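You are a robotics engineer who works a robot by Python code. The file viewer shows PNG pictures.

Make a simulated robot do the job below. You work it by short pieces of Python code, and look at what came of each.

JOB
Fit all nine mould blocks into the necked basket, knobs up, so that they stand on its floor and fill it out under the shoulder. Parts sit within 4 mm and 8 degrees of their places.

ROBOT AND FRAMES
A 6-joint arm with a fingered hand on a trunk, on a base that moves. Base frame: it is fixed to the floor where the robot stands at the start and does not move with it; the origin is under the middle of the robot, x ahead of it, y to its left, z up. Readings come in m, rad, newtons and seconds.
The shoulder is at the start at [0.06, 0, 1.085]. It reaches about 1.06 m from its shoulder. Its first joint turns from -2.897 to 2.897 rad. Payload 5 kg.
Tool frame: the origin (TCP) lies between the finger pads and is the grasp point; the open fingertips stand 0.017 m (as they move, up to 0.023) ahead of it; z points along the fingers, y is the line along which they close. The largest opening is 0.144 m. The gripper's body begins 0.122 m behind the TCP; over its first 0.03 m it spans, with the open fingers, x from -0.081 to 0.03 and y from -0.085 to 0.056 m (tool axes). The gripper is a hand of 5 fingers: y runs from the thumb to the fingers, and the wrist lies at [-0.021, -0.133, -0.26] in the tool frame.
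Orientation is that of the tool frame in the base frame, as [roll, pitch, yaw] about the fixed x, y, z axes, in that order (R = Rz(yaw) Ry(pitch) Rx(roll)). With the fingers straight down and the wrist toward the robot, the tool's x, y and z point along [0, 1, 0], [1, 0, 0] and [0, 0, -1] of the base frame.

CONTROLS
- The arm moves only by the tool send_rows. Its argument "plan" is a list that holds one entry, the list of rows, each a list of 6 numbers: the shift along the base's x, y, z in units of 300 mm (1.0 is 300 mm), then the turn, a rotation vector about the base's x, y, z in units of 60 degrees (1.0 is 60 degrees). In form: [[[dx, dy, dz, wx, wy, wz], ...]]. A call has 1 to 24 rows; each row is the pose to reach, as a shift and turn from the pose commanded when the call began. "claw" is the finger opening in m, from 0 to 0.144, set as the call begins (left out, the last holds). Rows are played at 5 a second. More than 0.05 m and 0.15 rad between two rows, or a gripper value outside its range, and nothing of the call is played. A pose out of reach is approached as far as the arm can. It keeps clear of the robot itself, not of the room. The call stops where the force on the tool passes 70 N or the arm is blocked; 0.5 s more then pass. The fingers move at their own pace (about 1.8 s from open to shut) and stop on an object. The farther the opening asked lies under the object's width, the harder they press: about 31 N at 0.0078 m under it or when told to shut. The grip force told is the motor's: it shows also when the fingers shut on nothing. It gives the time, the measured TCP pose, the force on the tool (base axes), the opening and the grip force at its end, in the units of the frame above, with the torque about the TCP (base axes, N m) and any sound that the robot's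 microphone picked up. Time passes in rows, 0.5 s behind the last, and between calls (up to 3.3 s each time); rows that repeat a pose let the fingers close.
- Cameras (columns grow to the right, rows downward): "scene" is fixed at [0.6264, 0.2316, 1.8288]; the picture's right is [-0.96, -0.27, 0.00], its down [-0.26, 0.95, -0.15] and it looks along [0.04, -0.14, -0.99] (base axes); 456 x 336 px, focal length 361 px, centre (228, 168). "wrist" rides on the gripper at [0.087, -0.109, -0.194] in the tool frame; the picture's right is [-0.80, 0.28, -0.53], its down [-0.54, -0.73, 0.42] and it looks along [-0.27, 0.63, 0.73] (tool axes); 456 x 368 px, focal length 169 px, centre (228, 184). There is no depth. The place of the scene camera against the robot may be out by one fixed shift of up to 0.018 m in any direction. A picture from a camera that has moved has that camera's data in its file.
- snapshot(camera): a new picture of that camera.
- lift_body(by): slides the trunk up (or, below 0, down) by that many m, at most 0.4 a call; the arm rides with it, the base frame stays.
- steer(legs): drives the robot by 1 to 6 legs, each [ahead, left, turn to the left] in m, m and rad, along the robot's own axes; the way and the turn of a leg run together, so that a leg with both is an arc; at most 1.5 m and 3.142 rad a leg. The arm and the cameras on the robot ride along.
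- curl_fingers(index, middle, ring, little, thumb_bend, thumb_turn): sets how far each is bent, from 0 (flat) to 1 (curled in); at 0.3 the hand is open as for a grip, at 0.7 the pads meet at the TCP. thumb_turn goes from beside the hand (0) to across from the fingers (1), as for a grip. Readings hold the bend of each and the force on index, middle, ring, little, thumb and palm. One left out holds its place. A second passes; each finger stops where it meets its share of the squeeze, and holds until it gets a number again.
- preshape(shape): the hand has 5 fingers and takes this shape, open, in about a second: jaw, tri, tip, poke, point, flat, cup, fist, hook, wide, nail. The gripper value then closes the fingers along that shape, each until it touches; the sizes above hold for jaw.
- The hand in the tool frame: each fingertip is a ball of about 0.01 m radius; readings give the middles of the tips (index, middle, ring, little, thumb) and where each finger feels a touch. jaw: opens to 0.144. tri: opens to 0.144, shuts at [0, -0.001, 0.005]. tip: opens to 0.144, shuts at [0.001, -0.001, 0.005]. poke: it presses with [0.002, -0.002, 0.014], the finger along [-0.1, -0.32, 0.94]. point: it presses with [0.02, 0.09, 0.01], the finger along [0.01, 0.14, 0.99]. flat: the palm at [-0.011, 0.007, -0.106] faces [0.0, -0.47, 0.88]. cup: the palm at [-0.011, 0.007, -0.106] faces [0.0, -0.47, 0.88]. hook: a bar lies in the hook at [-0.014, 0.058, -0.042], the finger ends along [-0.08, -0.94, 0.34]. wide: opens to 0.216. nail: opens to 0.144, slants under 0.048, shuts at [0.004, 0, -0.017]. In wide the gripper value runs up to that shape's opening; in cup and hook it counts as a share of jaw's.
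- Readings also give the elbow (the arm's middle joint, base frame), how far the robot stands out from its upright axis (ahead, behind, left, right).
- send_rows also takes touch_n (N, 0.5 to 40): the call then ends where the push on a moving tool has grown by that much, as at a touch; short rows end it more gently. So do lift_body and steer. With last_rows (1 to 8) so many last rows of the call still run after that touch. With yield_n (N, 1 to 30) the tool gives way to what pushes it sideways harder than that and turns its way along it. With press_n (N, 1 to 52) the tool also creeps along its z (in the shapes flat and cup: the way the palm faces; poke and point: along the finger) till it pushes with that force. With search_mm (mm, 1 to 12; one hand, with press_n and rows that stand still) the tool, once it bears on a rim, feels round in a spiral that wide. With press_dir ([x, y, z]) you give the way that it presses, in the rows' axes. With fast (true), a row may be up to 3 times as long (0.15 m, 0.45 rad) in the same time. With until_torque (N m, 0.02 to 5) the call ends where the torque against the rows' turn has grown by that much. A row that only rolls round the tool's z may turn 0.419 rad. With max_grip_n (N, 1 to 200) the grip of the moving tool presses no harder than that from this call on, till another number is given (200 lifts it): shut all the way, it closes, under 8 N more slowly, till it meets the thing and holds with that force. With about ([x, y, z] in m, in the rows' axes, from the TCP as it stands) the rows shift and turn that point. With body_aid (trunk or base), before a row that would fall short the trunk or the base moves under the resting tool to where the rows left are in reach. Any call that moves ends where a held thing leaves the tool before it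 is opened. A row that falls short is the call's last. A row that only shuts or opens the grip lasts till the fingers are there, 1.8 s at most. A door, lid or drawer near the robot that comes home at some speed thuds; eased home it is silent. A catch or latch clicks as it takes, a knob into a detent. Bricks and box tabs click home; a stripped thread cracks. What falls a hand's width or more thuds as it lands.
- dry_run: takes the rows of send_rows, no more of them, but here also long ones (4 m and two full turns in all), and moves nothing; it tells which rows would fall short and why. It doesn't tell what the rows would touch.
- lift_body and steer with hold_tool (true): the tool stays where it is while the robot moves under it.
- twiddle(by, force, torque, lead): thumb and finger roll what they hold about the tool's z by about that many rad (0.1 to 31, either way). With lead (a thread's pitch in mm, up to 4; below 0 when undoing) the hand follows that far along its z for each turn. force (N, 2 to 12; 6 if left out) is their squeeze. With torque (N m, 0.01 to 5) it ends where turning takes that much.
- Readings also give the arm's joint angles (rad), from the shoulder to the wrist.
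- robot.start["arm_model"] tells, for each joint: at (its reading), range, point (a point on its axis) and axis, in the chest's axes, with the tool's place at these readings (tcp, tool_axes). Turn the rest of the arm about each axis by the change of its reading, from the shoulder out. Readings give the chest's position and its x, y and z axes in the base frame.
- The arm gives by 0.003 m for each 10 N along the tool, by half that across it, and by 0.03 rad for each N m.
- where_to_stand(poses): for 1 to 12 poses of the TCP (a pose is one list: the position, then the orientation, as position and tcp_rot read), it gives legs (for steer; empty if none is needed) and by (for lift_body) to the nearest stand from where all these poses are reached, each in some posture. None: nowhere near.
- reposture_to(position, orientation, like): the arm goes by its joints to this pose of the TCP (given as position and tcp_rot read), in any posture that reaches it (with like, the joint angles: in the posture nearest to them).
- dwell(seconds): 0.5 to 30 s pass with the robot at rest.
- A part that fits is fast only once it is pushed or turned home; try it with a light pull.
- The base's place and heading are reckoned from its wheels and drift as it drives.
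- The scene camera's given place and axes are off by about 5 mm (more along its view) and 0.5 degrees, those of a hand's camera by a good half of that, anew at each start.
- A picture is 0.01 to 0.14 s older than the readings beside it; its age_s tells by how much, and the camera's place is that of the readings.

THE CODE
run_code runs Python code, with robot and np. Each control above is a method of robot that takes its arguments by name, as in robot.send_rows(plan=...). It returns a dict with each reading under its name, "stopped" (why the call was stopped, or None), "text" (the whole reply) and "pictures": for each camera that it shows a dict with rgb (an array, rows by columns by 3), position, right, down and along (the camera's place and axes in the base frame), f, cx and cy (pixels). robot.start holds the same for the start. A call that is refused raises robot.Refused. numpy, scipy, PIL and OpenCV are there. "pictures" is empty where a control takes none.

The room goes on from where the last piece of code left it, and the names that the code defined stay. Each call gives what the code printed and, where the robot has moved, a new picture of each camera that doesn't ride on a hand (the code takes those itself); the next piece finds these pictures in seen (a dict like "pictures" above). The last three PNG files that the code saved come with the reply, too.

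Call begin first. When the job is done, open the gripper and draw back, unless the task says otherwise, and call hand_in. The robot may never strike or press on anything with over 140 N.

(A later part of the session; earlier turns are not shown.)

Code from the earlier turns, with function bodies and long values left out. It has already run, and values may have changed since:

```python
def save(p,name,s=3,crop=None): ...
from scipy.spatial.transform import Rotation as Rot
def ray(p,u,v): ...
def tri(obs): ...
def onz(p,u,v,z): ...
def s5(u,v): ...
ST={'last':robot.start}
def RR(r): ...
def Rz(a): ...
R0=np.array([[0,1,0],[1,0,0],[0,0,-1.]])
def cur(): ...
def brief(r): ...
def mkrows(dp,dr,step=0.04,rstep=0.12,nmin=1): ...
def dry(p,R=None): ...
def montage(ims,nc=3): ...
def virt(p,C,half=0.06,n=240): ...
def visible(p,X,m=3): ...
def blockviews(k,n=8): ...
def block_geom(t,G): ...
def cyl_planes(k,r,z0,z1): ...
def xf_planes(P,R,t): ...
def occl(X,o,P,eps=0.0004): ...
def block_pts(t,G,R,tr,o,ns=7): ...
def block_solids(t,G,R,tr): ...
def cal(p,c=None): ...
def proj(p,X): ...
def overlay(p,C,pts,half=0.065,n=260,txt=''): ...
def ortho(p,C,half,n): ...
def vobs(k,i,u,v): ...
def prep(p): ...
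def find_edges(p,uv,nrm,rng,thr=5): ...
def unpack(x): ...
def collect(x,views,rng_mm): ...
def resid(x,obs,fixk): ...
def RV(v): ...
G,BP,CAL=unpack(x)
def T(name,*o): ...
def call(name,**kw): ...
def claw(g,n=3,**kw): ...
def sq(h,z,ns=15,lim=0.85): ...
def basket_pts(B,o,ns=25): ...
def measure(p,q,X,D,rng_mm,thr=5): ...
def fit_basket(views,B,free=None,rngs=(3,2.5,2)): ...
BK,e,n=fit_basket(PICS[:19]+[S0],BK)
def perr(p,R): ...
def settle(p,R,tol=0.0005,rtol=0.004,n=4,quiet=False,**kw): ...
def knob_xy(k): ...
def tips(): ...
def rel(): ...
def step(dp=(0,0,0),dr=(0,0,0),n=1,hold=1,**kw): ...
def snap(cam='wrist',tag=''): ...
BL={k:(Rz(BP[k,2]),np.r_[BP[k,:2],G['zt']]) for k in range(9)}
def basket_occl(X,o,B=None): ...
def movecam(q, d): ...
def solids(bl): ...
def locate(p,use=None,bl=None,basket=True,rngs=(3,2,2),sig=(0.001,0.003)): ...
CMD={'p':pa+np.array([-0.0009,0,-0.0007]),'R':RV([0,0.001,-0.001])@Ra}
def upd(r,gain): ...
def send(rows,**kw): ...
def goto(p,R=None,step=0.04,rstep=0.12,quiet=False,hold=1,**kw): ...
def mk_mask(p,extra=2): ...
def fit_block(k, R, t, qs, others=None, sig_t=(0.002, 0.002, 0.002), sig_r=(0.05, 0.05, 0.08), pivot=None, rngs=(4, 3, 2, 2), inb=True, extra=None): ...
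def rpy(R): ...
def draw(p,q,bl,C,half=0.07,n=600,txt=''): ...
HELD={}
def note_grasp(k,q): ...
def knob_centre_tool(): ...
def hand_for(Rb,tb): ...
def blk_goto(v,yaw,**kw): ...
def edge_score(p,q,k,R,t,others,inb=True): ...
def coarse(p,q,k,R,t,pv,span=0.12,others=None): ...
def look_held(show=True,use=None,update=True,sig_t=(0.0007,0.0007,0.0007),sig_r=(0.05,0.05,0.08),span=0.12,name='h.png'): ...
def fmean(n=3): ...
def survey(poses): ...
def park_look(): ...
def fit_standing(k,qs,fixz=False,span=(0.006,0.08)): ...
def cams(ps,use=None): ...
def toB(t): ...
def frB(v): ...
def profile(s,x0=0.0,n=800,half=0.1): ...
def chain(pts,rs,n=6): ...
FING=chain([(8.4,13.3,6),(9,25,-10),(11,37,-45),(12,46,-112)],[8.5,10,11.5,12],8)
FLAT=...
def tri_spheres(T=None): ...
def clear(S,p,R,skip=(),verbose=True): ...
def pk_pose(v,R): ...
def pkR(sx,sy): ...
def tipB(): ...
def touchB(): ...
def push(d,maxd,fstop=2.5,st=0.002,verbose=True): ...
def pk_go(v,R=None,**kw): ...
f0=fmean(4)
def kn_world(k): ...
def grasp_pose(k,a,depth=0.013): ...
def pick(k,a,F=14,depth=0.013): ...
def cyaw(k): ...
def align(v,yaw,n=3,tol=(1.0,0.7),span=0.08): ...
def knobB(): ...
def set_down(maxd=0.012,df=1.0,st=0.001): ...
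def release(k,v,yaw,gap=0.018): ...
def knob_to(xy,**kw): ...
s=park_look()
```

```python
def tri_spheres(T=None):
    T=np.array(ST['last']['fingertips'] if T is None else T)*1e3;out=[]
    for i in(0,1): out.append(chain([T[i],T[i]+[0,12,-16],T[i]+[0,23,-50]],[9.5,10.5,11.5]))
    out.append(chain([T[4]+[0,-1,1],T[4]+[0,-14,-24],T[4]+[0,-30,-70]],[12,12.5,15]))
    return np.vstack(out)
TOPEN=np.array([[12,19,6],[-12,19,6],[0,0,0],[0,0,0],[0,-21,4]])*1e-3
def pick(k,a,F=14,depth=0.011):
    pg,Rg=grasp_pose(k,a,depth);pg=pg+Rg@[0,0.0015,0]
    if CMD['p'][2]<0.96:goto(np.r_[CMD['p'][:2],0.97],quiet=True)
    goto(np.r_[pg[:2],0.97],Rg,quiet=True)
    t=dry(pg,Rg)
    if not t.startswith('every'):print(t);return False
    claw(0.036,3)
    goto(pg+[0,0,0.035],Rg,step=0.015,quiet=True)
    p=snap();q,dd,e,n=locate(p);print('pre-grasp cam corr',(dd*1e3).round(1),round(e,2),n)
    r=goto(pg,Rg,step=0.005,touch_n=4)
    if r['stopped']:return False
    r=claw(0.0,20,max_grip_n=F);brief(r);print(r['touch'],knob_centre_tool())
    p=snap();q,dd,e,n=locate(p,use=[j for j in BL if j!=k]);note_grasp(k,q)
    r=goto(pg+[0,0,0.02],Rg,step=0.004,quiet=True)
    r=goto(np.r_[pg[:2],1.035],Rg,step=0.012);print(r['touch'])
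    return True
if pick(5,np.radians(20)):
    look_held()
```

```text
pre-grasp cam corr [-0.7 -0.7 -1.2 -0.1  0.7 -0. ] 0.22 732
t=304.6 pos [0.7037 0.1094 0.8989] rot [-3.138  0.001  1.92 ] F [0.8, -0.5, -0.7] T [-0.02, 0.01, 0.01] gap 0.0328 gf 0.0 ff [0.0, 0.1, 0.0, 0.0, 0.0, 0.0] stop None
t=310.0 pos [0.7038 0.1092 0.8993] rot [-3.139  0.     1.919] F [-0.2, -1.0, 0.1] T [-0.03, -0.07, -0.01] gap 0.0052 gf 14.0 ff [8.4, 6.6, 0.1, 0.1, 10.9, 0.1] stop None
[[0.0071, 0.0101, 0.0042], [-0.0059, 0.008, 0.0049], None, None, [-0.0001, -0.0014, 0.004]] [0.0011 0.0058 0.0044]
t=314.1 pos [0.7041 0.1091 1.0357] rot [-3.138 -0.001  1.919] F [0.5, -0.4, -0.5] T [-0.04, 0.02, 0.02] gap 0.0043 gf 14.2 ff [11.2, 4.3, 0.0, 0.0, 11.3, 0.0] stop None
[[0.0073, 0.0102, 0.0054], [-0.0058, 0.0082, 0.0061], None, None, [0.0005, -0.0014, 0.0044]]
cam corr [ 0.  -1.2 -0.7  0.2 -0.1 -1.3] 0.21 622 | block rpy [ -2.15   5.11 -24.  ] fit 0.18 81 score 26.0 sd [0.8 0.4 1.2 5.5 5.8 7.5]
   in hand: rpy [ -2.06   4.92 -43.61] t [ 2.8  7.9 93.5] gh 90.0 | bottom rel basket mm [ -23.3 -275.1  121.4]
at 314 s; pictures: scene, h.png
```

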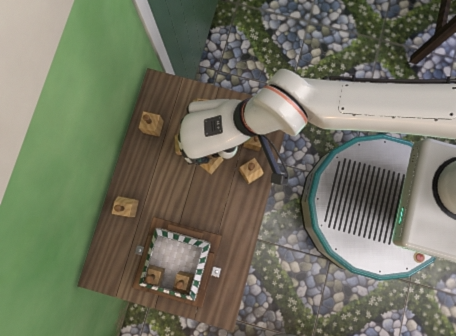

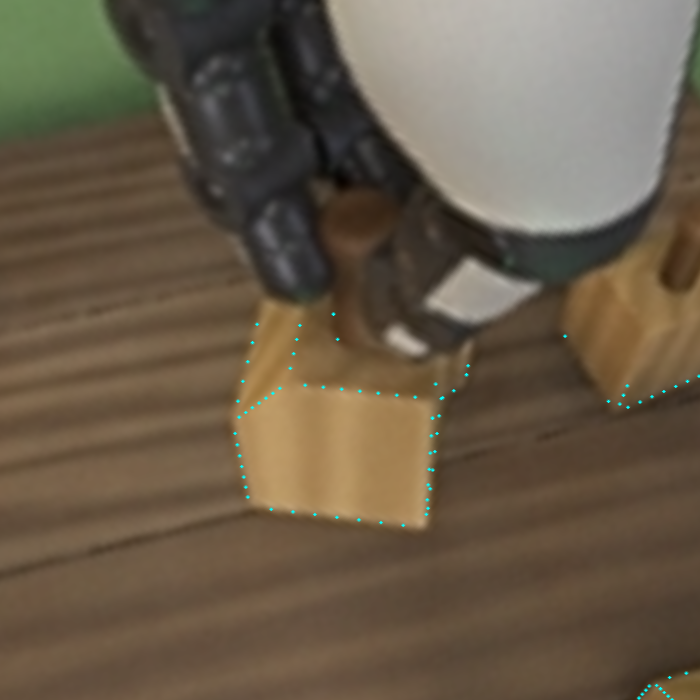

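```python
p_,R_=hand_for(Rz(np.radians(-30)),[0.713,0.125,G['zt']+0.008]);goto(p_,R_,step=0.012)
def log(n=4,sec=2):
    for i in range(n):
        r=call('dwell',seconds=sec);T=np.array(r['fingertips'])[[0,1,4]]*1e3
        import io,contextlib
        with contextlib.redirect_stdout(io.StringIO()):Rn,tn,q=look_held(False,span=0.04)
        print(round(r['clock']),r['grasp_force'],np.array(r['finger forces'])[[0,1,4]],T.ravel().round(1),rpy(R0@HELD['R']),(HELD['t']*1e3).round(1))
log(5)
claw(0.0,3,max_grip_n=24);print('24');log(7)
```

```text
t=316.7 pos [0.6981 0.1216 0.9055] rot [3.05  0.033 1.808] F [-0.1, -0.8, -1.2] T [0.02, -0.05, 0.01] gap 0.0043 gf 14.3 ff [11.4, 4.5, 0.1, 0.0, 11.1, 0.0] stop None
319 12.9 [11.5  4.6 11. ] [ 12.1  14.1   5.  -12.6  11.4   5.1   0.1  -9.4   3.5] [ -1.43   5.1  -43.58] [ 4.3  9.  91.9]
321 13.5 [12.   4.7 10.4] [ 12.1  14.1   5.  -12.9  10.    5.    0.1  -9.4   3.5] [ -2.26   5.27 -45.41] [ 3.9  7.9 91.5]
323 14.5 [11.9  4.6 10.4] [ 12.1  14.1   5.  -12.9  10.    5.    0.1  -9.4   3.5] [ -2.1    5.28 -45.23] [ 4.   7.7 91. ]
325 14.6 [11.9  4.7  9.7] [ 12.1  14.1   5.  -12.9  10.    5.    0.1  -9.4   3.5] [ -2.75   4.75 -45.19] [ 3.2  7.9 90.9]
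327 14.2 [11.8  4.6  9.7] [ 12.1  14.1   5.  -12.9  10.    5.    0.1  -9.4   3.5] [ -2.68   4.88 -45.1 ] [ 3.4  7.8 90.8]
24
329 23.9 [18.7 10.7 18.8] [ 12.1  14.1   5.  -13.4   9.4   4.    0.2  -9.    3.1] [ -1.27   5.94 -44.07] [ 5.5  7.2 90. ]
331 23.2 [18.   9.6 17.5] [ 12.   13.6   4.4 -12.9   8.2   4.2   0.2  -9.    3.1] [ -1.79   6.2  -43.22] [ 5.6  6.9 89.9]
333 24.5 [14.9 12.4 16.8] [ 13.9  13.5   5.  -12.2   8.    3.4  -0.7  -6.9   1.7] [ -3.43   4.02 -39.83] [ 1.2 10.7 89.5]
335 23.3 [14.8 12.5 16.8] [ 13.9  13.5   5.  -12.2   8.    3.4  -0.7  -6.9   1.7] [ -3.57   3.92 -39.65] [ 1.2 10.7 89.3]
337 23.8 [14.8 12.5 16.7] [ 13.9  13.5   5.  -12.2   8.    3.4  -0.7  -6.9   1.7] [ -3.39   3.95 -39.82] [ 1.3 10.6 89.1]
339 23.8 [14.8 12.5 16.8] [ 13.9  13.5   5.  -12.2   8.    3.4  -0.7  -6.9   1.7] [ -3.49   3.92 -39.77] [ 1.3 10.6 89. ]
341 23.9 [14.8 12.5 16.8] [ 13.9  13.5   5.  -12.2   8.    3.4  -0.7  -6.9   1.7] [ -3.44   3.89 -39.76] [ 1.3 10.5 88.8]
at 341 s; pictures: scene
```

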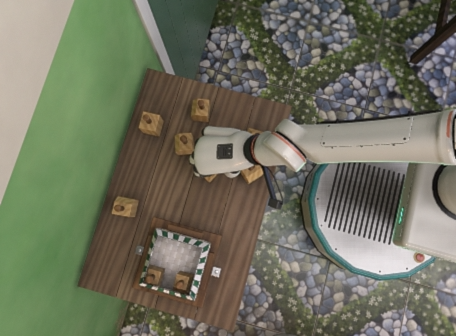

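```python
p_,R_=hand_for(Rz(np.radians(-30)),[0.713,0.125,G['zt']+0.005]);goto(p_,R_,step=0.004)
r=claw(0.0,6,max_grip_n=12);brief(r);log(2)
r=claw(0.002,6,max_grip_n=200);brief(r);log(3)
for d in([0.02,0.03,0.0],[-0.02,-0.03,0]):
    r=step(d,n=8);brief(r);log(1,0.5)
log(2)
```

```text
t=342.5 pos [0.6948 0.1206 0.8963] rot [ 3.053 -0.008  1.742] F [0.3, -0.5, -2.0] T [0.04, 0.01, 0.02] gap 0.0039 gf 24.2 ff [14.8, 12.6, 0.0, 0.1, 16.8, 0.1] stop None
t=343.8 pos [0.695  0.1211 0.8968] rot [ 3.053 -0.008  1.742] F [0.2, -0.3, -1.4] T [0.0, 0.02, 0.03] gap 0.0011 gf 11.6 ff [13.8, 13.0, 0.0, 0.0, 8.8, 0.1] stop None
346 12.1 [13.8 13.3  8.4] [ 14.   14.9   6.1 -12.5   7.2   3.6  -0.1  -7.1   3.1] [ -3.98   1.04 -45.05] [-2.6 12.8 88.8]
348 12.5 [13.8 13.3  8.6] [ 14.   14.9   6.1 -12.5   7.2   3.6  -0.1  -7.1   3.1] [ -3.97   1.1  -45.25] [-2.6 12.8 88.9]
t=349.2 pos [0.695  0.121  0.8967] rot [ 3.053 -0.008  1.742] F [-0.1, 0.2, -1.1] T [-0.02, 0.02, -0.01] gap 0.0002 gf 31.0 ff [23.3, 23.4, 0.0, 0.0, 24.6, 0.0] stop None
351 30.8 [23.3 23.4 24.7] [ 14.7  12.3   6.5 -12.3   7.5   3.4   0.4  -5.1   1.8] [ -4.06   3.71 -42.69] [ 1.1 11.  89.4]
353 31.3 [23.4 23.4 24.6] [ 14.7  12.3   6.5 -12.3   7.5   3.4   0.4  -5.1   1.8] [ -4.19   3.65 -42.62] [ 1.1 11.1 89.5]
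355 31.0 [23.4 23.4 24.6] [ 14.7  12.3   6.5 -12.3   7.5   3.4   0.4  -5.1   1.8] [ -4.39   3.7  -42.62] [ 0.9 11.1 89.7]
t=357.2 pos [0.7154 0.1503 0.8975] rot [ 3.055 -0.008  1.742] F [0.9, -1.0, -0.8] T [0.01, -0.03, -0.02] gap 0.0002 gf 31.6 ff [23.3, 23.5, 0.0, 0.0, 24.5, 0.0] stop None
358 31.1 [23.4 23.5 24.5] [ 14.7  12.3   6.5 -12.3   7.5   3.4   0.4  -5.1   1.8] [ -4.63   3.91 -42.51] [ 1.2  9.7 90.7]
t=359.6 pos [0.6953 0.1199 0.8964] rot [ 3.052 -0.007  1.74 ] F [-0.5, 0.6, -0.7] T [-0.01, 0.02, -0.01] gap 0.0002 gf 31.2 ff [23.4, 23.6, 0.1, 0.0, 24.6, 0.0] stop None
360 30.8 [23.4 23.5 24.6] [ 14.7  12.3   6.5 -12.3   7.5   3.4   0.4  -5.1   1.8] [ -4.18   4.08 -42.54] [ 1.6 10.6 90.6]
362 31.0 [23.4 23.6 24.6] [ 14.7  12.3   6.5 -12.3   7.5   3.4   0.4  -5.1   1.8] [ -4.17   3.98 -42.37] [ 1.7 10.5 90.4]
364 31.6 [23.3 23.6 24.6] [ 14.7  12.3   6.5 -12.3   7.5   3.4   0.4  -5.1   1.8] [ -4.14   4.   -42.35] [ 1.7 10.5 90.3]
at 364 s; pictures: scene
```

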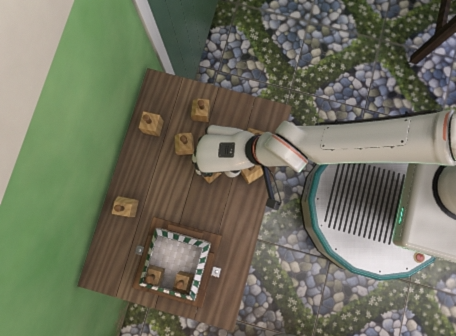

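```python
p_,R_=hand_for(Rz(np.radians(-30)),[0.713,0.125,G['zt']+0.003]);goto(p_,R_,step=0.003)
set_down(0.008)
r=claw(0.034,8);brief(r);HELD.clear();BL[5]=(Rz(np.radians(-30)),np.array([0.713,0.125,G['zt']]))
goto(CMD['p']+[0,0,0.04],step=0.006,touch_n=4,quiet=True)
ps=survey([([0.68,0.05,0.97],0.0),([0.66,0.06,0.97],-0.6)])
qs=cams(ps,use=[0,1,3,4,6,8]);fit_standing(5,qs,fixz=True,span=(0.008,0.1))
save(montage([draw(p,q,BL,BL[5][1]+[0,0,0.05],0.1,600) for p,q in qs],2),'m.png',1)
```

```text
t=365.1 pos [0.6924 0.1174 0.8978] rot [ 3.045 -0.007  1.78 ] F [-0.2, -0.4, -1.0] T [0.01, 0.02, -0.01] gap 0.0002 gf 31.4 ff [23.4, 23.6, 0.0, 0.0, 24.6, 0.0] stop None
set down after 2 mm [ 0.  -0.8  1.6] knob [ -28.5 -266.1   72.7] [23.2, 23.9, 0.0, 0.1, 24.9, 0.0]
t=370.9 pos [0.6951 0.1184 0.8954] rot [ 3.039 -0.007  1.781] F [0.4, 0.2, 2.6] T [-0.01, -0.12, 0.0] gap 0.0346 gf 0.1 ff [24.7, 24.4, 0.0, 0.0, 0.0, 0.0] stop None
5 K rel [ -16.4 -257.2  -15.5] yaw -25.1 fit 0.22 93 sd [ 0.28  0.26  0.01 11.01]
at 377 s; pictures: scene, m.png
```

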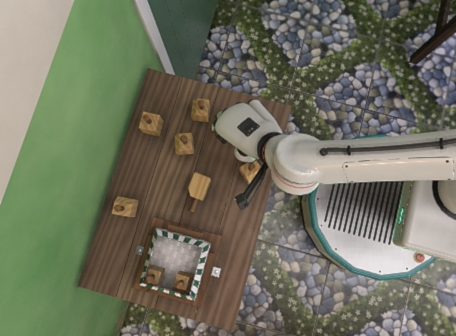

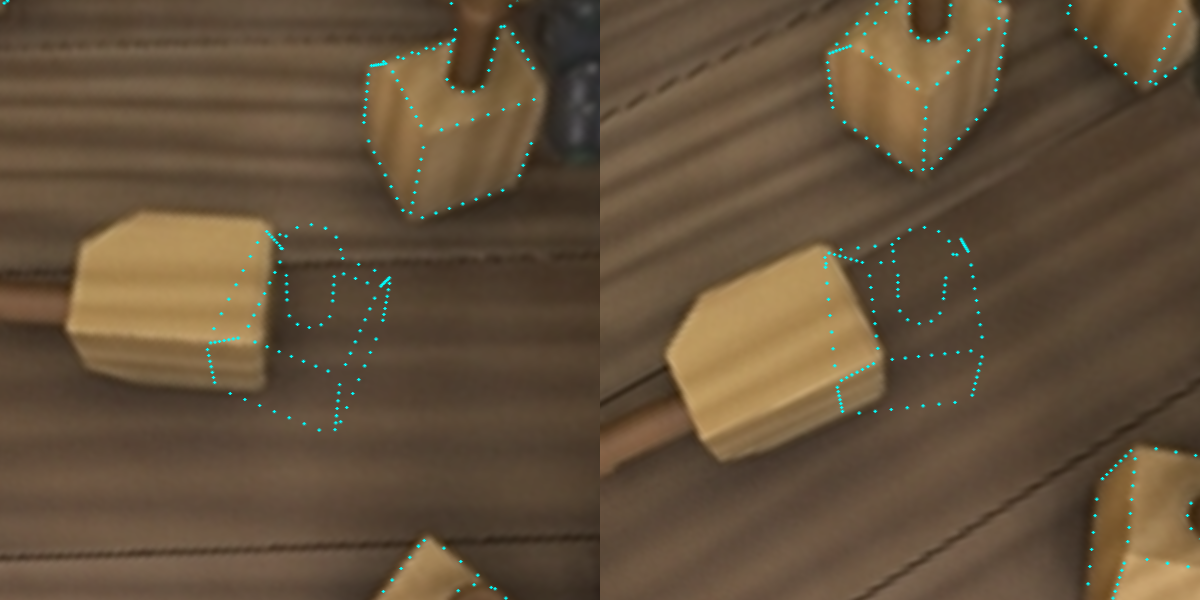

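```python
print(ST['last']['finger forces'],ST['last']['fingertips'])
s=snap('scene');qs=[(p,q) for p,q in qs]+[(s,cal(s))]
Rl=np.c_[[1,0,0],[0,0,-1],[0,1,0]].astype(float)
c0=onz(cal(s),199.5,186.5,G['zt']+0.035);print(c0)
best=(0,)
for dx in np.arange(-0.01,0.0101,0.0025):
  for dy in np.arange(-0.01,0.0101,0.0025):
    for da in np.arange(-0.2,0.21,0.05):
        R=Rz(da)@Rl;t=np.r_[c0[0]+dx,c0[1]+dy,G['zt']+G['a']/2]-R[:,2]*0.03
        sc=sum(edge_score(p,q,5,R,t,[]) for p,q in qs)
        if sc>best[0]:best=(sc,R,t)
R,t,e,n,sd=fit_block(5,best[1],best[2],qs,{},(0.01,0.01,0.001),(0.01,0.01,0.2))
BL[5]=(R,t);print(R,t,e,n)
save(montage([draw(p,q,BL,t+R[:,2]*0.04,0.09,600) for p,q in qs],3),'m.png',1)
for k in(0,1,3,4,6,8):
    old=BL[k];fit_standing(k,qs,fixz=True,span=(0,0));print('   moved',((BL[k][1]-old[1])*1e3).round(1));BL[k]=old
```

```text
[0.0, 0.1, 0.1, 0.0, 0.1, 0.1] [[0.013, 0.0266, 0.0048], [-0.0129, 0.027, 0.0052], [-0.0353, -0.0093, -0.0791], [-0.0521, -0.0127, -0.0875], [0.0001, -0.0284, 0.004]]
[0.7286 0.1746 0.8395]
[[ 0.9938  0.015   0.1101]
 [-0.1096 -0.0301  0.9935]
 [ 0.0183 -0.9994 -0.0283]] [0.7283 0.146  0.8249] 0.1497940549420855 310
0 C rel [ 176.3 -347.9  -15.5] yaw 1.6 fit 0.12 313 sd [0.13 0.1  0.01 6.51]
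   moved [-0.3  0.1 -0. ]
1 E rel [  53.2 -424.5  -15.5] yaw 12.0 fit 0.18 236 sd [0.13 0.15 0.01 7.22]
   moved [0.1 0.2 0. ]
3 K rel [-115.7 -384.5  -15.5] yaw -92.8 fit 0.20 246 sd [0.09 0.14 0.01 4.56]
   moved [-0.5 -0.1  0. ]
4 E rel [  70.6 -317.8  -15.5] yaw 18.7 fit 0.13 393 sd [0.09 0.09 0.01 5.39]
   moved [ 0.  -0.1  0. ]
6 E rel [-131.6 -293.3  -15.5] yaw 137.8 fit 0.17 395 sd [0.05 0.06 0.01 2.77]
   moved [ 0.1 -0.1 -0. ]
8 E rel [ 176.1 -106.1  -15.5] yaw -84.9 fit 0.12 424 sd [0.09 0.05 0.01 2.88]
   moved [-0.  0.  0.]
at 377 s; pictures: m.png
```

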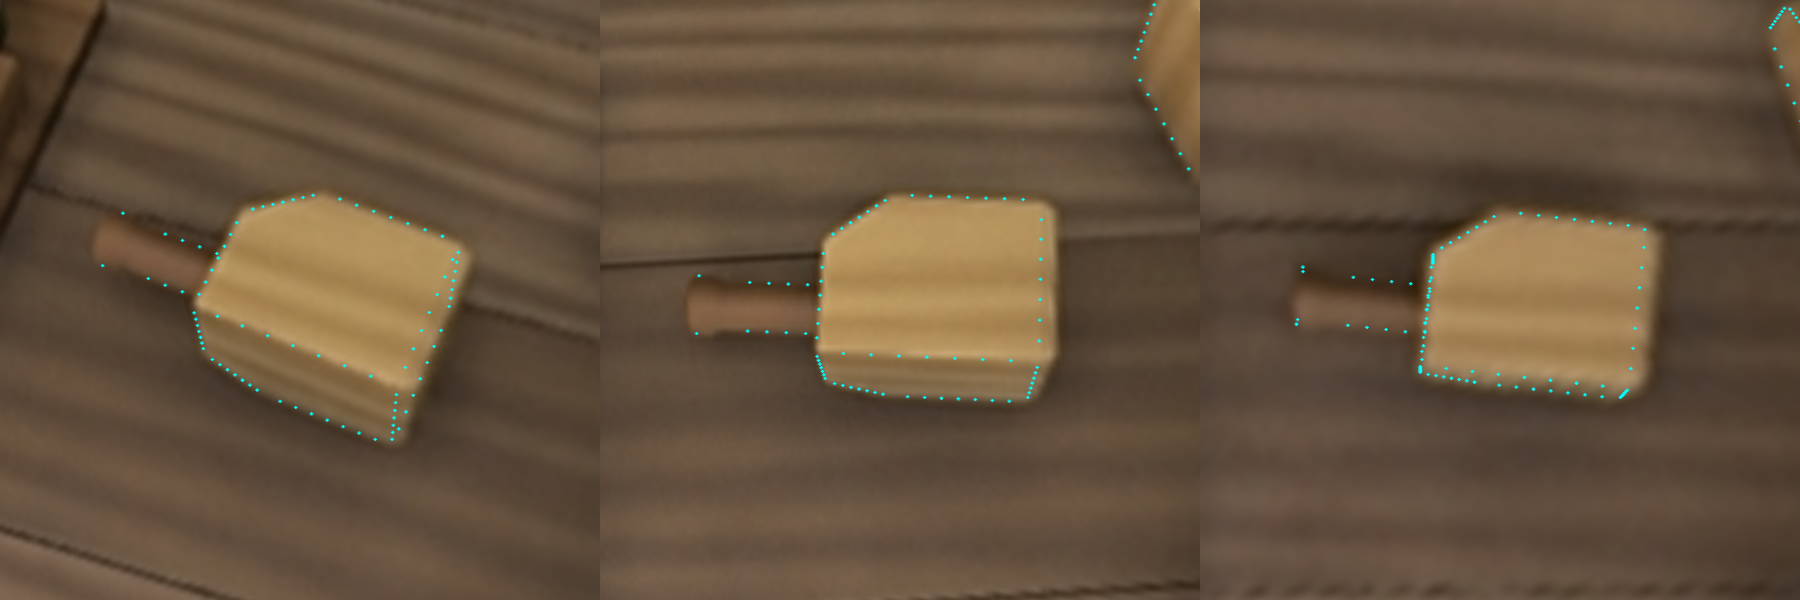

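```python
ZT=0.8005
Rl5=Rz(np.arctan2(-BL[5][0][0,2],BL[5][0][1,2]))@Rl;BL[5]=(Rl5,np.r_[BL[5][1][:2],ZT+0.024])
REST=np.vstack([chain([(-35,-10,-79),(-36,-3,-53),(-37,30,-53),(-38,42,-115)],[9,10,11,13]),chain([(-52,-12,-88),(-56,-3,-65),(-58,28,-68),(-62,35,-122)],[9,10,11,14]),
  chain([(12,42,-45),(12,46,-112)],[12,13]),chain([(-12,48,-43),(-12,46,-112)],[12,13]),chain([(0,-50,-67),(5,-40,-135)],[17,22]),
  chain([(-62,30,-128),(-55,-55,-170)],[20,24]),chain([(10,30,-128),(5,-55,-170)],[20,24]),chain([(-20,-70,-180),(-21,-133,-260)],[42,60]),chain([(87,-109,-194),(0,-100,-215)],[35,15])])
def Tg(g): return np.array([[12,g/2+10,6],[-12,g/2+10,6],[0,0,0],[0,0,0],[0,-g/2-11,4]])*1e-3
def clear2(S,p,R,skip=()):
    o=clear(S,p,R,skip,False);o.pop('floor',None);C=S[:,:3]@R.T+p;o['table']=round(float((C[:,2]-S[:,3]-ZT).min()*1e3),1)
    d=np.linalg.norm(np.maximum(np.abs(C-[BK['x'],BK['y'],0.84])-[0.078,0.078,0.045],0),axis=1)-S[:,3];o['basket']=round(float(d.min()*1e3),1);return o
th1=np.radians(42)
R5,t5=BL[5];yaw5=np.arctan2(-R5[0,2],R5[1,2]);Rg=Rz(yaw5)@RV([-th1,0,0])@R0
pg=t5+R5@[0,-0.006,0.025]-Rg@[0,0,0.005]
S=np.r_[tri_spheres(Tg(72)),REST]
print(pg,clear2(S,pg,Rg));print(dry(pg+[0,0,0.1],Rg)[:250]);print(dry(pg,Rg)[:250])
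Rh=Rg.T@R5;th=Rg.T@(t5-pg)
for xy in([0.72,0.2],[0.72,0.23],[0.74,0.24],[0.70,0.24]):
    for ya in(-0.4,-0.1,0.2):
        Rb=Rz(ya);Rp_=Rb@Rh.T;pp=np.r_[xy,G['zt']]-Rp_@th
        print(xy,ya,clear2(S,pp,Rp_,skip=(5,)),dry(pp,Rp_)[:70].replace('\n',' '))
```

```text
[0.7314 0.1742 0.8342] {'neck': 0.1, 'b7': 20.4, 'b5': 12.1, 'table': 11.7, 'basket': 1.5}
every row is in reach
fingertips at the last pose, as now bent (base frame): [[0.76, 0.177, 0.923], [0.758, 0.158, 0.94], [0.725, 0.201, 1.018], [0.723, 0.195, 1.036], [0.704, 0.174, 0.933]]
every row is in reach
fingertips at the last pose, as now bent (base frame): [[0.76, 0.177, 0.823], [0.758, 0.158, 0.84], [0.725, 0.201, 0.918], [0.723, 0.195, 0.936], [0.704, 0.174, 0.833]]
[0.72, 0.2] -0.4 {'b3': 16.5, 'k3': 19.2, 'b6': 12.2, 'k6': -7.2, 'table': 9.9, 'basket': 85.3} would fall short: row 5, 6, 7, 8 (row 5: the arm can't take that pose 
[0.72, 0.2] -0.1 {'b3': 16.7, 'k3': 4.7, 'b4': 14.0, 'k6': 10.6, 'table': 9.9, 'basket': 99.6} would fall short: row 4, 5, 6, 7, 8 (row 4: the arm can't take that po
[0.72, 0.2] 0.2 {'k3': 19.8, 'b4': -15.5, 'k4': -7.8, 'b6': 23.1, 'table': 9.9, 'basket': 89.1} every row is in reach fingertips at the last pose, as now bent (base f
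[0.72, 0.23] -0.4 {'b6': 5.0, 'k6': -22.3, 'table': 9.9, 'basket': 55.3} would fall short: row 5, 6, 7, 8 (row 5: joint 6 at its end (1 is at t
[0.72, 0.23] -0.1 {'k3': 20.0, 'b4': 19.2, 'k6': -1.7, 'table': 9.9, 'basket': 69.6} would fall short: row 5, 6, 7, 8 (row 5: the arm can't take that pose 
[0.72, 0.23] 0.2 {'k3': 20.5, 'b4': -11.8, 'k4': 1.9, 'table': 9.9, 'basket': 59.1} every row is in reach fingertips at the last pose, as now bent (base f
[0.74, 0.24] -0.4 {'b6': 10.5, 'k6': -13.3, 'table': 9.9, 'basket': 45.3} would fall short: row 6, 7, 8 (row 6: joint 6 at its end (1 is at the 
[0.74, 0.24] -0.1 {'k3': 24.6, 'b4': 0.5, 'k4': 19.8, 'k6': 6.9, 'table': 9.9, 'basket': 59.6} would fall short: row 5, 6, 7 (row 5: the arm can't take that pose fro
[0.74, 0.24] 0.2 {'b4': -9.8, 'k4': -0.3, 'table': 9.9, 'basket': 49.1} every row is in reach fingertips at the last pose, as now bent (base f
[0.7, 0.24] -0.4 {'b6': -1.7, 'k6': -20.4, 'table': 9.9, 'basket': 45.3} would fall short: row 5, 6, 7, 8 (row 5: joint 6 at its end (1 is at t
[0.7, 0.24] -0.1 {'b6': 15.8, 'k6': -7.6, 'table': 9.9, 'basket': 59.7} would fall short: row 5, 6, 7, 8 (row 5: the arm can't take that pose 
[0.7, 0.24] 0.2 {'k3': 15.9, 'b4': 3.7, 'k4': 23.3, 'k6': 18.8, 'table': 9.9, 'basket': 49.1} every row is in reach fingertips at the last pose, as now bent (base f
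at 377 s; pictures: scene
```

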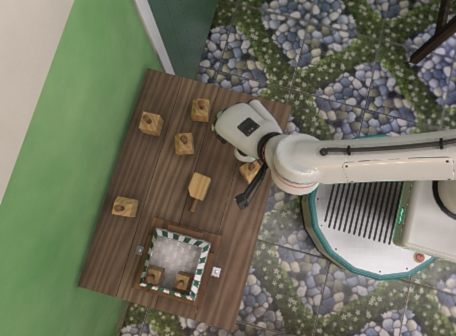

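```python
import io,contextlib
def release(k,v,yaw,gap=0.018):
    r=claw(gap,8);print('released',r['finger_gap'],r['finger forces'],r['ft_force'])
    if max(r['finger forces'])>1.0:
        print('STILL TOUCHING',r.get('touch'));return False
    HELD.clear();BL[k]=(Rz(BK['yaw']+yaw),frB(np.r_[v[0],v[1],0]*1e-3))
    r=goto(CMD['p']+[0,0,0.004],step=0.002,touch_n=3,quiet=True)
    if r['stopped'] or max(r['finger forces'])>1:print('STOP on rise',r['ft_force'],r['finger forces']);return False
    r=goto(CMD['p']+[0,0,0.031],step=0.004,touch_n=4,quiet=True)
    if r['stopped']:print('STOP on rise',r['ft_force'],r['finger forces']);return False
    return True
def grip(k,a,F=11,depth=0.012):
    pg,Rg=grasp_pose(k,a,depth);pg=pg+Rg@[0,0.001,0]
    if CMD['p'][2]<0.96:goto(np.r_[CMD['p'][:2],0.97],quiet=True)
    goto(np.r_[pg[:2],0.97],Rg,quiet=True)
    t=dry(pg,Rg)
    if not t.startswith('every'):print(t);return False
    claw(0.036,3)
    goto(pg+[0,0,0.035],Rg,step=0.015,quiet=True)
    p=snap();q,dd,e,n=locate(p,use=[j for j in BL if j!=5]);print('pre-grasp cam corr',(dd*1e3).round(1),round(e,2),n)
    r=goto(pg,Rg,step=0.005,touch_n=4)
    if r['stopped']:return False
    r=claw(0.0,20,max_grip_n=F);brief(r);print(r['touch'],knob_centre_tool())
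    p=snap();q,dd,e,n=locate(p,use=[j for j in BL if j not in(k,5)]);note_grasp(k,q)
    return True
def log(n=4,sec=2):
    for i in range(n):
        r=call('dwell',seconds=sec);T=np.array(r['fingertips'])[[0,1,4]]*1e3
        with contextlib.redirect_stdout(io.StringIO()):Rn,tn,q=look_held(False,span=0.08,use=[j for j in BL if j!=5])
        print(round(r['clock']),r['grasp_force'],np.array(r['finger forces'])[[0,1,4]],T.ravel().round(1),rpy(R0@HELD['R']),(HELD['t']*1e3).round(1))
if grip(3,np.radians(35)):
    log(1,1)
    r=call('curl_fingers',little=1.0);print(r['bend'],r['finger forces'],r['shape'])
    log(2,2)
```

```text
pre-grasp cam corr [ 0.3 -0.6 -0.1 -0.4  0.5 -0.7] 0.2 535
t=383.4 pos [0.6102 0.0074 0.8962] rot [-3.141  0.001  2.18 ] F [1.0, -0.3, 0.7] T [0.01, 0.01, -0.01] gap 0.0369 gf 0.1 ff [0.0, 0.0, 0.0, 0.0, 0.0, 0.0] stop None
t=388.9 pos [0.6102 0.0076 0.8962] rot [-3.141  0.001  2.18 ] F [0.1, 0.5, -1.2] T [-0.01, -0.05, -0.01] gap 0.006 gf 11.0 ff [7.3, 3.7, 0.0, 0.0, 8.6, 0.0] stop None
[[0.007, 0.0067, 0.0049], [-0.0058, 0.0064, 0.0039], None, None, [-0.0001, -0.0049, 0.0027]] [0.0007 0.0026 0.0038]
390 11.4 [8.7 5.  8.7] [ 11.9  10.4   6.1 -12.8  10.7   3.4  -0.5 -13.7   2.7] [  -0.64   -1.7  -121.29] [-9.7  3.9 91.4]
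[0.68, 0.7, 1.0, 1.0, 0.68, 1.0] [5.6, 3.6, 0.0, 0.0, 7.7, 0.0] fingers
393 8.5 [5.6 3.7 7.7] [ 13.   11.4   6.6 -12.5  11.    6.   -0.4 -12.7   3.5] [  -1.25   -2.   -121.8 ] [-8.9  4.  91.2]
395 8.6 [5.6 3.6 7.8] [ 13.   11.4   6.6 -12.5  11.    6.   -0.4 -12.7   3.5] [  -1.11   -1.87 -121.7 ] [-8.8  4.1 91.1]
at 395 s; pictures: scene
```

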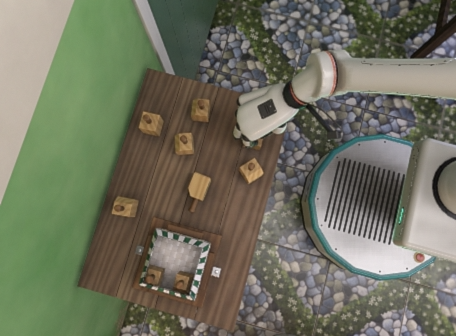

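```python
r=goto(CMD['p']+[0,0,0.005],step=0.002);log(3,3)
for d in([0.0,-0.02,0.003],[0.0,0.02,-0.003]):
    r=step(d,n=4);log(1,0.5)
log(3,4)
```

```text
t=395.7 pos [0.6119 0.0086 0.9007] rot [-3.141  0.001  2.182] F [-0.3, 0.5, -0.6] T [0.01, 0.0, -0.03] gap 0.0135 gf 8.2 ff [5.7, 3.5, 0.1, 0.1, 7.4, 0.0] stop None
399 8.3 [5.6 3.5 7.4] [ 13.5  13.6   6.4 -12.5  11.    6.    0.1 -12.7   3.2] [  -2.86   -3.   -123.49] [-9.9  0.1 90.8]
402 8.6 [5.5 3.5 7.4] [ 13.5  13.6   6.4 -12.5  11.    6.    0.1 -12.7   3.2] [  -2.88   -3.   -123.48] [-9.9  0.1 90.7]
405 8.4 [5.7 3.6 7.4] [ 13.5  13.6   6.4 -12.5  11.    6.    0.1 -12.7   3.2] [  -2.87   -3.   -123.43] [-9.8 -0.  90.6]
406 7.5 [5.6 3.5 7.3] [ 13.5  13.6   6.4 -12.5  11.    6.    0.1 -12.7   3.2] [  -2.96   -2.81 -123.67] [-7.7  0.  90.8]
408 8.3 [5.6 3.5 7.5] [ 13.5  13.6   6.4 -12.5  11.    6.    0.1 -12.7   3.2] [  -3.08   -2.43 -123.5 ] [-7.1  0.5 91. ]
412 8.6 [5.5 3.4 7.4] [ 13.5  13.6   6.4 -12.5  11.    6.    0.1 -12.7   3.2] [  -3.02   -2.51 -123.36] [-7.1  0.4 91. ]
416 7.9 [5.7 3.5 7.4] [ 13.5  13.6   6.4 -12.5  11.    6.    0.1 -12.7   3.2] [  -3.08   -2.4  -123.37] [-7.   0.6 91.2]
420 8.4 [5.6 3.5 7.3] [ 13.5  13.6   6.4 -12.5  11.    6.    0.1 -12.7   3.2] [  -3.06   -2.47 -123.53] [-7.1  0.5 91.1]
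at 420 s; pictures: scene
```

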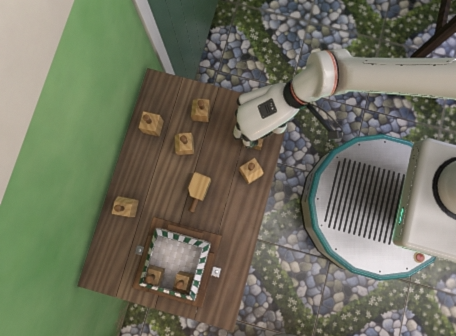

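```python
def usable(): return [j for j in BL if BL[j][0][2,2]>0.9]
goto(np.r_[CMD['p'][:2],1.035],step=0.012,quiet=True)
p_,R_=hand_for(Rz(BK['yaw']+np.pi),frB([-0.026,-0.026,0.118]));print(dry(p_,R_)[:200])
blk_goto([-26,-26,118],np.pi,step=0.02,rstep=0.1)
p_,R_=hand_for(Rz(BK['yaw']+np.pi),frB([-0.04,-0.04,0.0]));print(dry(p_,R_)[:200])
print(align(np.array([-26,-26,90]),np.pi,tol=(2,1)))
for v in([-26,-26,0],[-36,-36,0],[-40,-40,0],[-44,-44,0]):
    p_,R_=hand_for(Rz(BK['yaw']+np.pi),frB(np.array(v)*1e-3));print(v,clear(np.r_[tri_spheres(TOPEN),REST],p_,R_,verbose=False))
```

```text
every row is in reach
fingertips at the last pose, as now bent (base frame): [[0.726, 0.368, 1.023], [0.703, 0.356, 1.023], [0.67, 0.362, 1.12], [0.655, 0.356, 1.125], [0.701, 0.383, 1.024]]
t=427.4 pos [0.7071 0.371  1.029 ] rot [ 3.072 -0.005  0.595] F [0.0, 1.0, -0.6] T [-0.01, 0.0, -0.01] gap 0.0134 gf 7.5 ff [5.7, 3.3, 0.0, 0.1, 7.0, 0.0] stop None
every row is in reach
fingertips at the last pose, as now bent (base frame): [[0.713, 0.354, 0.906], [0.69, 0.341, 0.906], [0.658, 0.348, 1.003], [0.642, 0.342, 1.008], [0.688, 0.368, 0.907]]
cam corr [ 0.1  0.3 -0.1  0.6  4.1 -1.6] 0.22 395 | block rpy [ -0.48  -0.43 177.59] fit 0.18 65 score 24.4 sd [0.5 0.4 0.5 5.3 7.8 9.7]
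   in hand: rpy [  -3.51   -2.78 -126.06] t [-8.1  1.5 91.2] gh 87.4 | bottom rel basket mm [-27.9 -25.3  89.7]
cam corr [ 1.1  0.1 -0.6  3.5  2.   0.2] 0.23 388 | block rpy [ -0.13  -0.72 179.7 ] fit 0.13 68 score 24.1 sd [0.4 0.4 0.5 5.5 6.6 9.5]
   in hand: rpy [  -3.49   -3.36 -126.13] t [-8.9 -1.1 91. ] gh 86.9 | bottom rel basket mm [-27.2 -24.9  90.7]
(array([-1.2064,  1.1245,  0.6952]), array([-0.1298, -0.7239, -0.3027]))
[-26, -26, 0] {'neck': 12.8, 'b7': 17.0, 'k7': 7.1}
[-36, -36, 0] {'neck': 3.5, 'b7': 23.9, 'k7': 20.0}
[-40, -40, 0] {'neck': 0.2}
[-44, -44, 0] {'neck': -2.6}
at 430 s; pictures: scene, h.png
```

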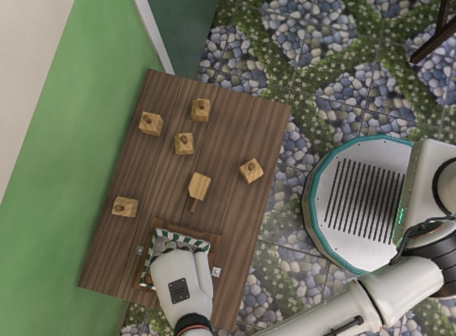

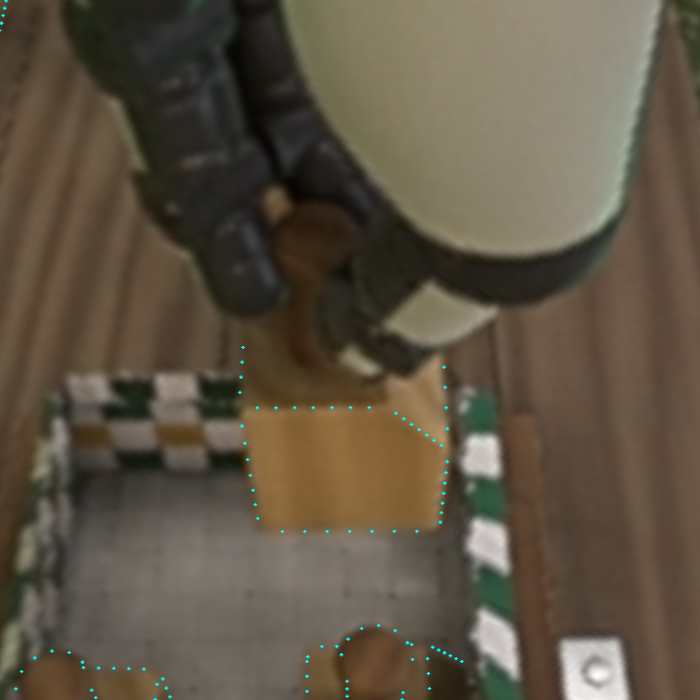

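```python
r=blk_goto([-26,-26,6],np.pi,step=0.005,touch_n=4)
if not r['stopped']:
    blk_goto([-35,-36,4],np.pi,step=0.002,touch_n=3.5)
    set_down()
    print(ST['last']['bend'])
    r=call('curl_fingers',index=0.64,middle=0.64,thumb_bend=0.645);r=call('dwell',seconds=1)
    print(r['bend'],r['finger forces'],r['fingertips'],r['ft_force'])
```

```text
t=433.3 pos [0.7094 0.3709 0.9164] rot [ 3.058 -0.012  0.635] F [0.3, -0.6, -1.3] T [0.0, 0.01, -0.02] gap 0.0134 gf 7.8 ff [5.5, 3.4, 0.0, 0.1, 6.9, 0.0] stop None
t=435.1 pos [0.7007 0.3621 0.9145] rot [ 3.059 -0.013  0.64 ] F [0.6, 0.3, -0.7] T [0.02, 0.04, 0.04] gap 0.0134 gf 7.8 ff [5.4, 3.5, 0.1, 0.0, 6.9, 0.0] stop None
set down after 5 mm [-0.1 -0.2  1.8] knob [-28.2 -29.5  86.2] [5.7, 3.6, 0.1, 0.1, 7.1, 0.1]
[0.68, 0.7, 1.0, 1.0, 0.68, 1.0]
[0.64, 0.64, 1.0, 1.0, 0.64, 1.0] [0.0, 1.9, 0.1, 0.0, 0.1, 0.0] [[0.0086, 0.0221, 0.0063], [-0.0161, 0.0212, 0.006], [-0.0363, -0.0064, -0.0928], [-0.0525, -0.0133, -0.095], [-0.0015, -0.0221, 0.004]] [0.4, 0.7, 1.0]
at 444 s; pictures: scene
```

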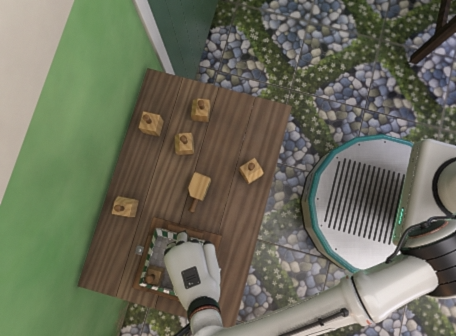

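```python
p,R=cur();t=ST['last']['touch'];print(t,(toB(p+R@np.array(t[1]))*1e3).round(1),(np.array([toB(x) for x in tips()[[0,1,4]]])*1e3).round(1))
p=snap();save(virt(cal(p),frB([-0.03,-0.03,0.08]),0.06,600),'m.png',1)
```

```text
[None, [-0.0224, 0.0226, 0.0139], None, None, None] [-35.2 -58.5  78.3] [[-11.  -39.2  86.2]
 [-31.5 -53.1  86.1]
 [-45.4  -9.6  84.7]]
at 444 s; pictures: m.png
```

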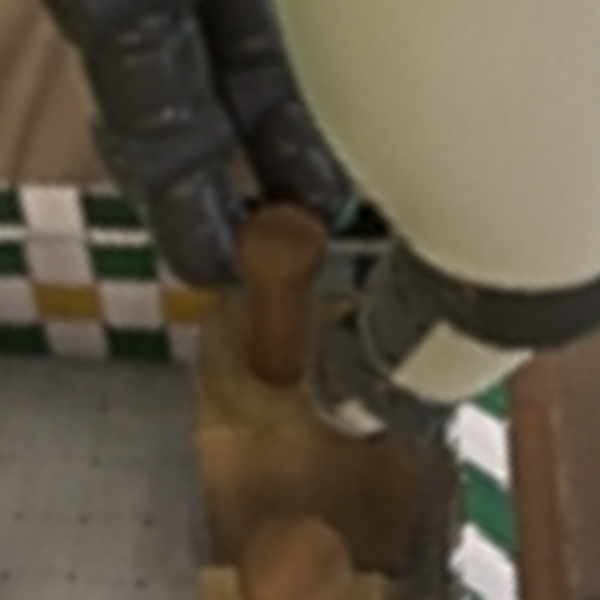

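```python
HELD.clear();BL[3]=(Rz(BK['yaw']+np.pi),frB([-0.035,-0.036,0]))
r=goto(CMD['p']+[0,0,0.004],step=0.002,touch_n=3)
if max(r['finger forces'])<1:
    r=goto(CMD['p']+[0,0,0.06],step=0.005,touch_n=4)
    r=claw(0.02,6);print(r['shape'],r['bend'],r['fingertips'])
    s=park_look();fit_standing(3,[(s,cal(s))],fixz=True);fit_standing(7,[(s,cal(s))],fixz=True);fit_standing(2,[(s,cal(s))],fixz=True)
    save(draw(s,cal(s),BL,frB([0,0,0.06]),0.1,600),'m.png',1)
```

```text
t=445.2 pos [0.6994 0.3624 0.9149] rot [ 3.058 -0.013  0.637] F [0.0, -0.4, 0.4] T [-0.02, -0.01, 0.03] gap 0.0291 gf 0.2 ff [0.3, 0.1, 0.0, 0.1, 0.0, 0.1] stop None
t=448.3 pos [0.7    0.3622 0.9734] rot [ 3.058 -0.013  0.637] F [0.1, 0.0, 0.5] T [0.0, 0.04, -0.05] gap 0.0287 gf 0.1 ff [0.0, 0.1, 0.0, 0.1, 0.0, 0.0] stop None
tri [0.64, 0.64, 0.95, 0.96, 0.64, 1.0] [[0.0132, 0.0193, 0.0059], [-0.0122, 0.0203, 0.0051], [-0.0352, -0.0096, -0.0793], [-0.0519, -0.0117, -0.0881], [0.0004, -0.0207, 0.0044]]
3 K rel [-32.7 -34.9   0. ] yaw -175.5 fit 0.13 83 sd [ 0.19  0.18  0.01 11.62]
7 K rel [-39.6  43.1   0. ] yaw 91.4 fit 0.15 96 sd [ 0.21  0.17  0.01 12.74]
2 K rel [47.7 49.6 -0.2] yaw -0.6 fit 0.18 75 sd [ 0.26  0.2   0.01 14.  ]
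at 453 s; pictures: scene, m.png
```

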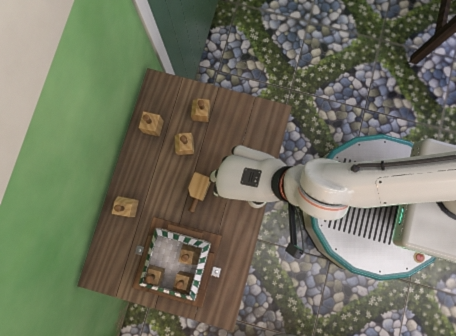

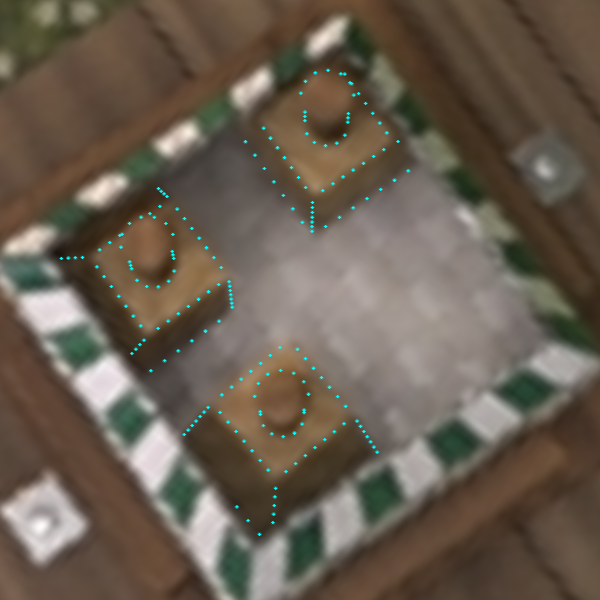

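```python
BL[2]=(Rz(BK['yaw']),frB([0.0497,0.0493,0]))
def pusher():
    goto([0.66,0.3,1.06],R0,quiet=True)
    call('preshape',shape='flat');call('dwell',seconds=2);call('curl_fingers',index=0.68);r=call('dwell',seconds=6.5);print(r['bend'],r['fingertips'][0])
pusher()
SP=np.r_[FING,FLAT]
def chk(v,R): print(v,clear(SP,pk_pose(v,R),R,verbose=False),dry(pk_pose(v,R),R)[:40].replace('\n',' '))
Rp=pkR(-1,0)
chk([8,-35,18],Rp);chk([-2,42,18],Rp);chk([-17,-35,18],Rp);chk([-17,43,18],Rp)
chk([-43,3,18],pkR(-1,-1));chk([-43,4,18],pkR(-1,0));chk([-43,-17,18],pkR(-1,-1));chk([-43,17,18],pkR(-1,1))
```

```text
[0.68, 0.0, 0.0, 0.0, 0.32, 0.05] [0.0077, 0.0147, 0.0058]
[8, -35, 18] {'neck': 13.8, 'floor': 9.0, 'k2': 14.0, 'b3': 6.9, 'k3': 18.4} every row is in reach fingertips at the 
[-2, 42, 18] {'neck': 5.8, 'floor': 9.0, 'b2': 9.9, 'k2': 14.6, 'b7': 3.9, 'k7': 14.3} every row is in reach fingertips at the 
[-17, -35, 18] {'neck': 13.8, 'floor': 9.0, 'k2': 17.7, 'k7': 21.5, 'b3': -18.0, 'k3': -5.3} every row is in reach fingertips at the 
[-17, 43, 18] {'neck': 4.8, 'floor': 9.0, 'b2': 24.9, 'k2': 10.8, 'b7': -11.1, 'k7': -0.1, 'k3': 20.8} every row is in reach fingertips at the 
[-43, 3, 18] {'neck': 8.0, 'floor': 8.9, 'b7': -1.0, 'k7': 1.5, 'b3': 6.9, 'k3': 17.8} every row is in reach fingertips at the 
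[-43, 4, 18] {'neck': 1.2, 'floor': 9.0, 'k2': 24.5, 'b7': 3.8, 'k7': 4.2, 'b3': 4.6, 'k3': 13.6} every row is in reach fingertips at the 
[-43, -17, 18] {'neck': 8.1, 'floor': 8.9, 'k2': 23.1, 'b7': 18.7, 'k7': -1.9, 'b3': -13.0, 'k3': -0.2} every row is in reach fingertips at the 
[-43, 17, 18] {'neck': -5.7, 'floor': 9.0, 'b7': -7.2, 'k7': 5.2, 'b3': 12.2, 'k3': 12.3} every row is in reach fingertips at the
at 465 s; pictures: scene
```

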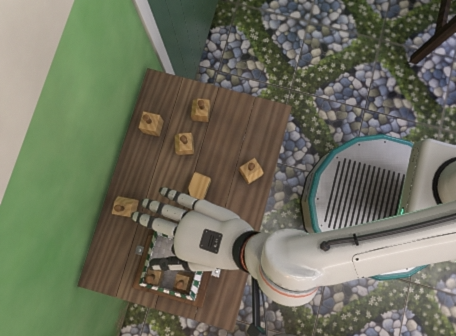

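```python
def pkR(sx,sy): return RV([{1:0.14,-1:-0.05,0:0.05}[sy],0,0])@RV([0,{1:-0.52,-1:-0.36,0:-0.44}[sx],0])@R0
Rp=pkR(-1,0)
chk([8,-35,20],Rp);chk([0,40,20],Rp);chk([-17,-35,20],Rp);chk([-17,41,20],Rp)
chk([-40,3,20],pkR(0,0));chk([-40,-17,20],pkR(0,-1));chk([-40,17,20],pkR(0,1))
```

```text
[8, -35, 20] {'neck': 13.8, 'floor': 10.9, 'k2': 15.7, 'b3': 6.9, 'k3': 12.1} every row is in reach fingertips at the 
[0, 40, 20] {'neck': 7.8, 'floor': 10.9, 'b2': 11.5, 'k2': 20.2, 'b7': 5.9, 'k7': 9.8} every row is in reach fingertips at the 
[-17, -35, 20] {'neck': 13.8, 'floor': 10.9, 'k2': 23.2, 'k7': 20.9, 'b3': -18.0, 'k3': -9.6} every row is in reach fingertips at the 
[-17, 41, 20] {'neck': 6.8, 'floor': 10.9, 'k2': 14.4, 'b7': -11.1, 'k7': -5.7, 'k3': 19.0} every row is in reach fingertips at the 
[-40, 3, 20] {'neck': 5.9, 'floor': 10.8, 'b7': 4.9, 'k7': 5.7, 'b3': 4.0, 'k3': 14.5} every row is in reach fingertips at the 
[-40, -17, 20] {'neck': 5.8, 'floor': 10.7, 'b7': 20.3, 'k7': 0.9, 'b3': -13.5, 'k3': 0.5} every row is in reach fingertips at the 
[-40, 17, 20] {'neck': 5.8, 'floor': 10.8, 'b7': -7.1, 'k7': 4.5, 'b3': 14.1, 'k3': 11.5} every row is in reach fingertips at the
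at 465 s; pictures: scene
```

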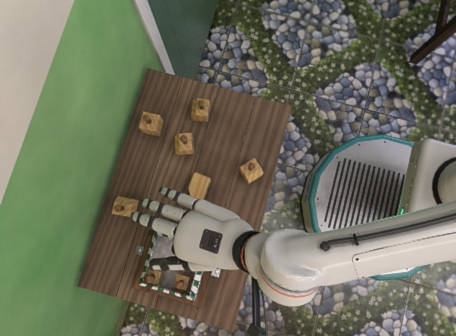

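```python
def push(d,maxd,fstop=2.2,st=0.002,verbose=False):
    global f0
    f0=fmean(4)
    d=Rz(BK['yaw'])@np.array([d[0],d[1],0.]);d/=np.linalg.norm(d);s=0;L=[]
    while s<maxd:
        r=step(d*st,n=2,hold=3);s+=st;f=np.array(r['mean force'])-f0;L.append(r['finger forces'][0])
        if -f@d>fstop or r['finger forces'][0]>fstop+0.8 or max(r['finger forces'][1:])>0.8 or np.linalg.norm(f)>5 or r['stopped']:break
    print('pushed %.0f'%(s*1e3),'tip',tipB().round(1),'F',f.round(1),r['finger forces'],'touch',touchB(),r['stopped'],L)
    goto(CMD['p']-d*0.008,step=0.003,quiet=True)
    return s
def setB(k,x=None,y=None,yaw=None):
    R,t=BL[k];v=toB(t)
    if x is not None:v[0]=x*1e-3
    if y is not None:v[1]=y*1e-3
    if yaw is not None:R=Rz(BK['yaw']+np.radians(yaw))
    BL[k]=(R,frB(v))
Rp=pkR(-1,0)
goto(pk_pose([10,-33,125],Rp),Rp,step=0.02,quiet=True)
pk_go([10,-33,28],step=0.005);pk_go([4,-35,28]);push((-1,0),0.028);setB(3,x=-49.5,yaw=180)
pk_go([1,0,28]);pk_go([0,41,28]);push((-1,0),0.024);setB(7,x=-49.5,yaw=90)
pk_go([-3,3,28]);Rp=pkR(0,0);pk_go([-3,3,28])
chk([-40,3,28],pkR(0,0));chk([-41,-17,28],pkR(0,-1));chk([-41,17,28],pkR(0,1))
```

```text
pushed 26 tip [-17.8 -34.3  29.4] F [2.8 0.4 0.3] [4.0, 0.0, 0.1, 0.1, 0.0, 0.0] touch [-26.8 -33.8  28.6] None [0.0, 0.0, 0.2, 0.2, 0.2, 0.1, 0.2, 0.2, 0.1, 0.2, 0.3, 1.5, 4.0]
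pushed 22 tip [-20.1  40.1  29.5] F [3.2 0.6 0.5] [4.1, 0.0, 0.0, 0.0, 0.0, 0.1] touch [-27.5  39.9  28.8] None [0.1, 0.0, 0.0, 0.2, 0.1, 0.2, 0.2, 0.3, 0.0, 3.0, 4.1]
[-40, 3, 28] {'neck': 7.6, 'floor': 19.0, 'b7': 6.8, 'k7': 14.8, 'b3': 2.2, 'k3': 10.0} every row is in reach fingertips at the 
[-41, -17, 28] {'neck': 6.6, 'floor': 19.1, 'b7': 23.2, 'k7': 10.0, 'b3': -15.4, 'k3': -5.0} every row is in reach fingertips at the 
[-41, 17, 28] {'neck': 6.5, 'floor': 19.0, 'b7': -5.5, 'k7': 5.1, 'b3': 13.1, 'k3': 17.4} every row is in reach fingertips at the
at 513 s; pictures: scene
```

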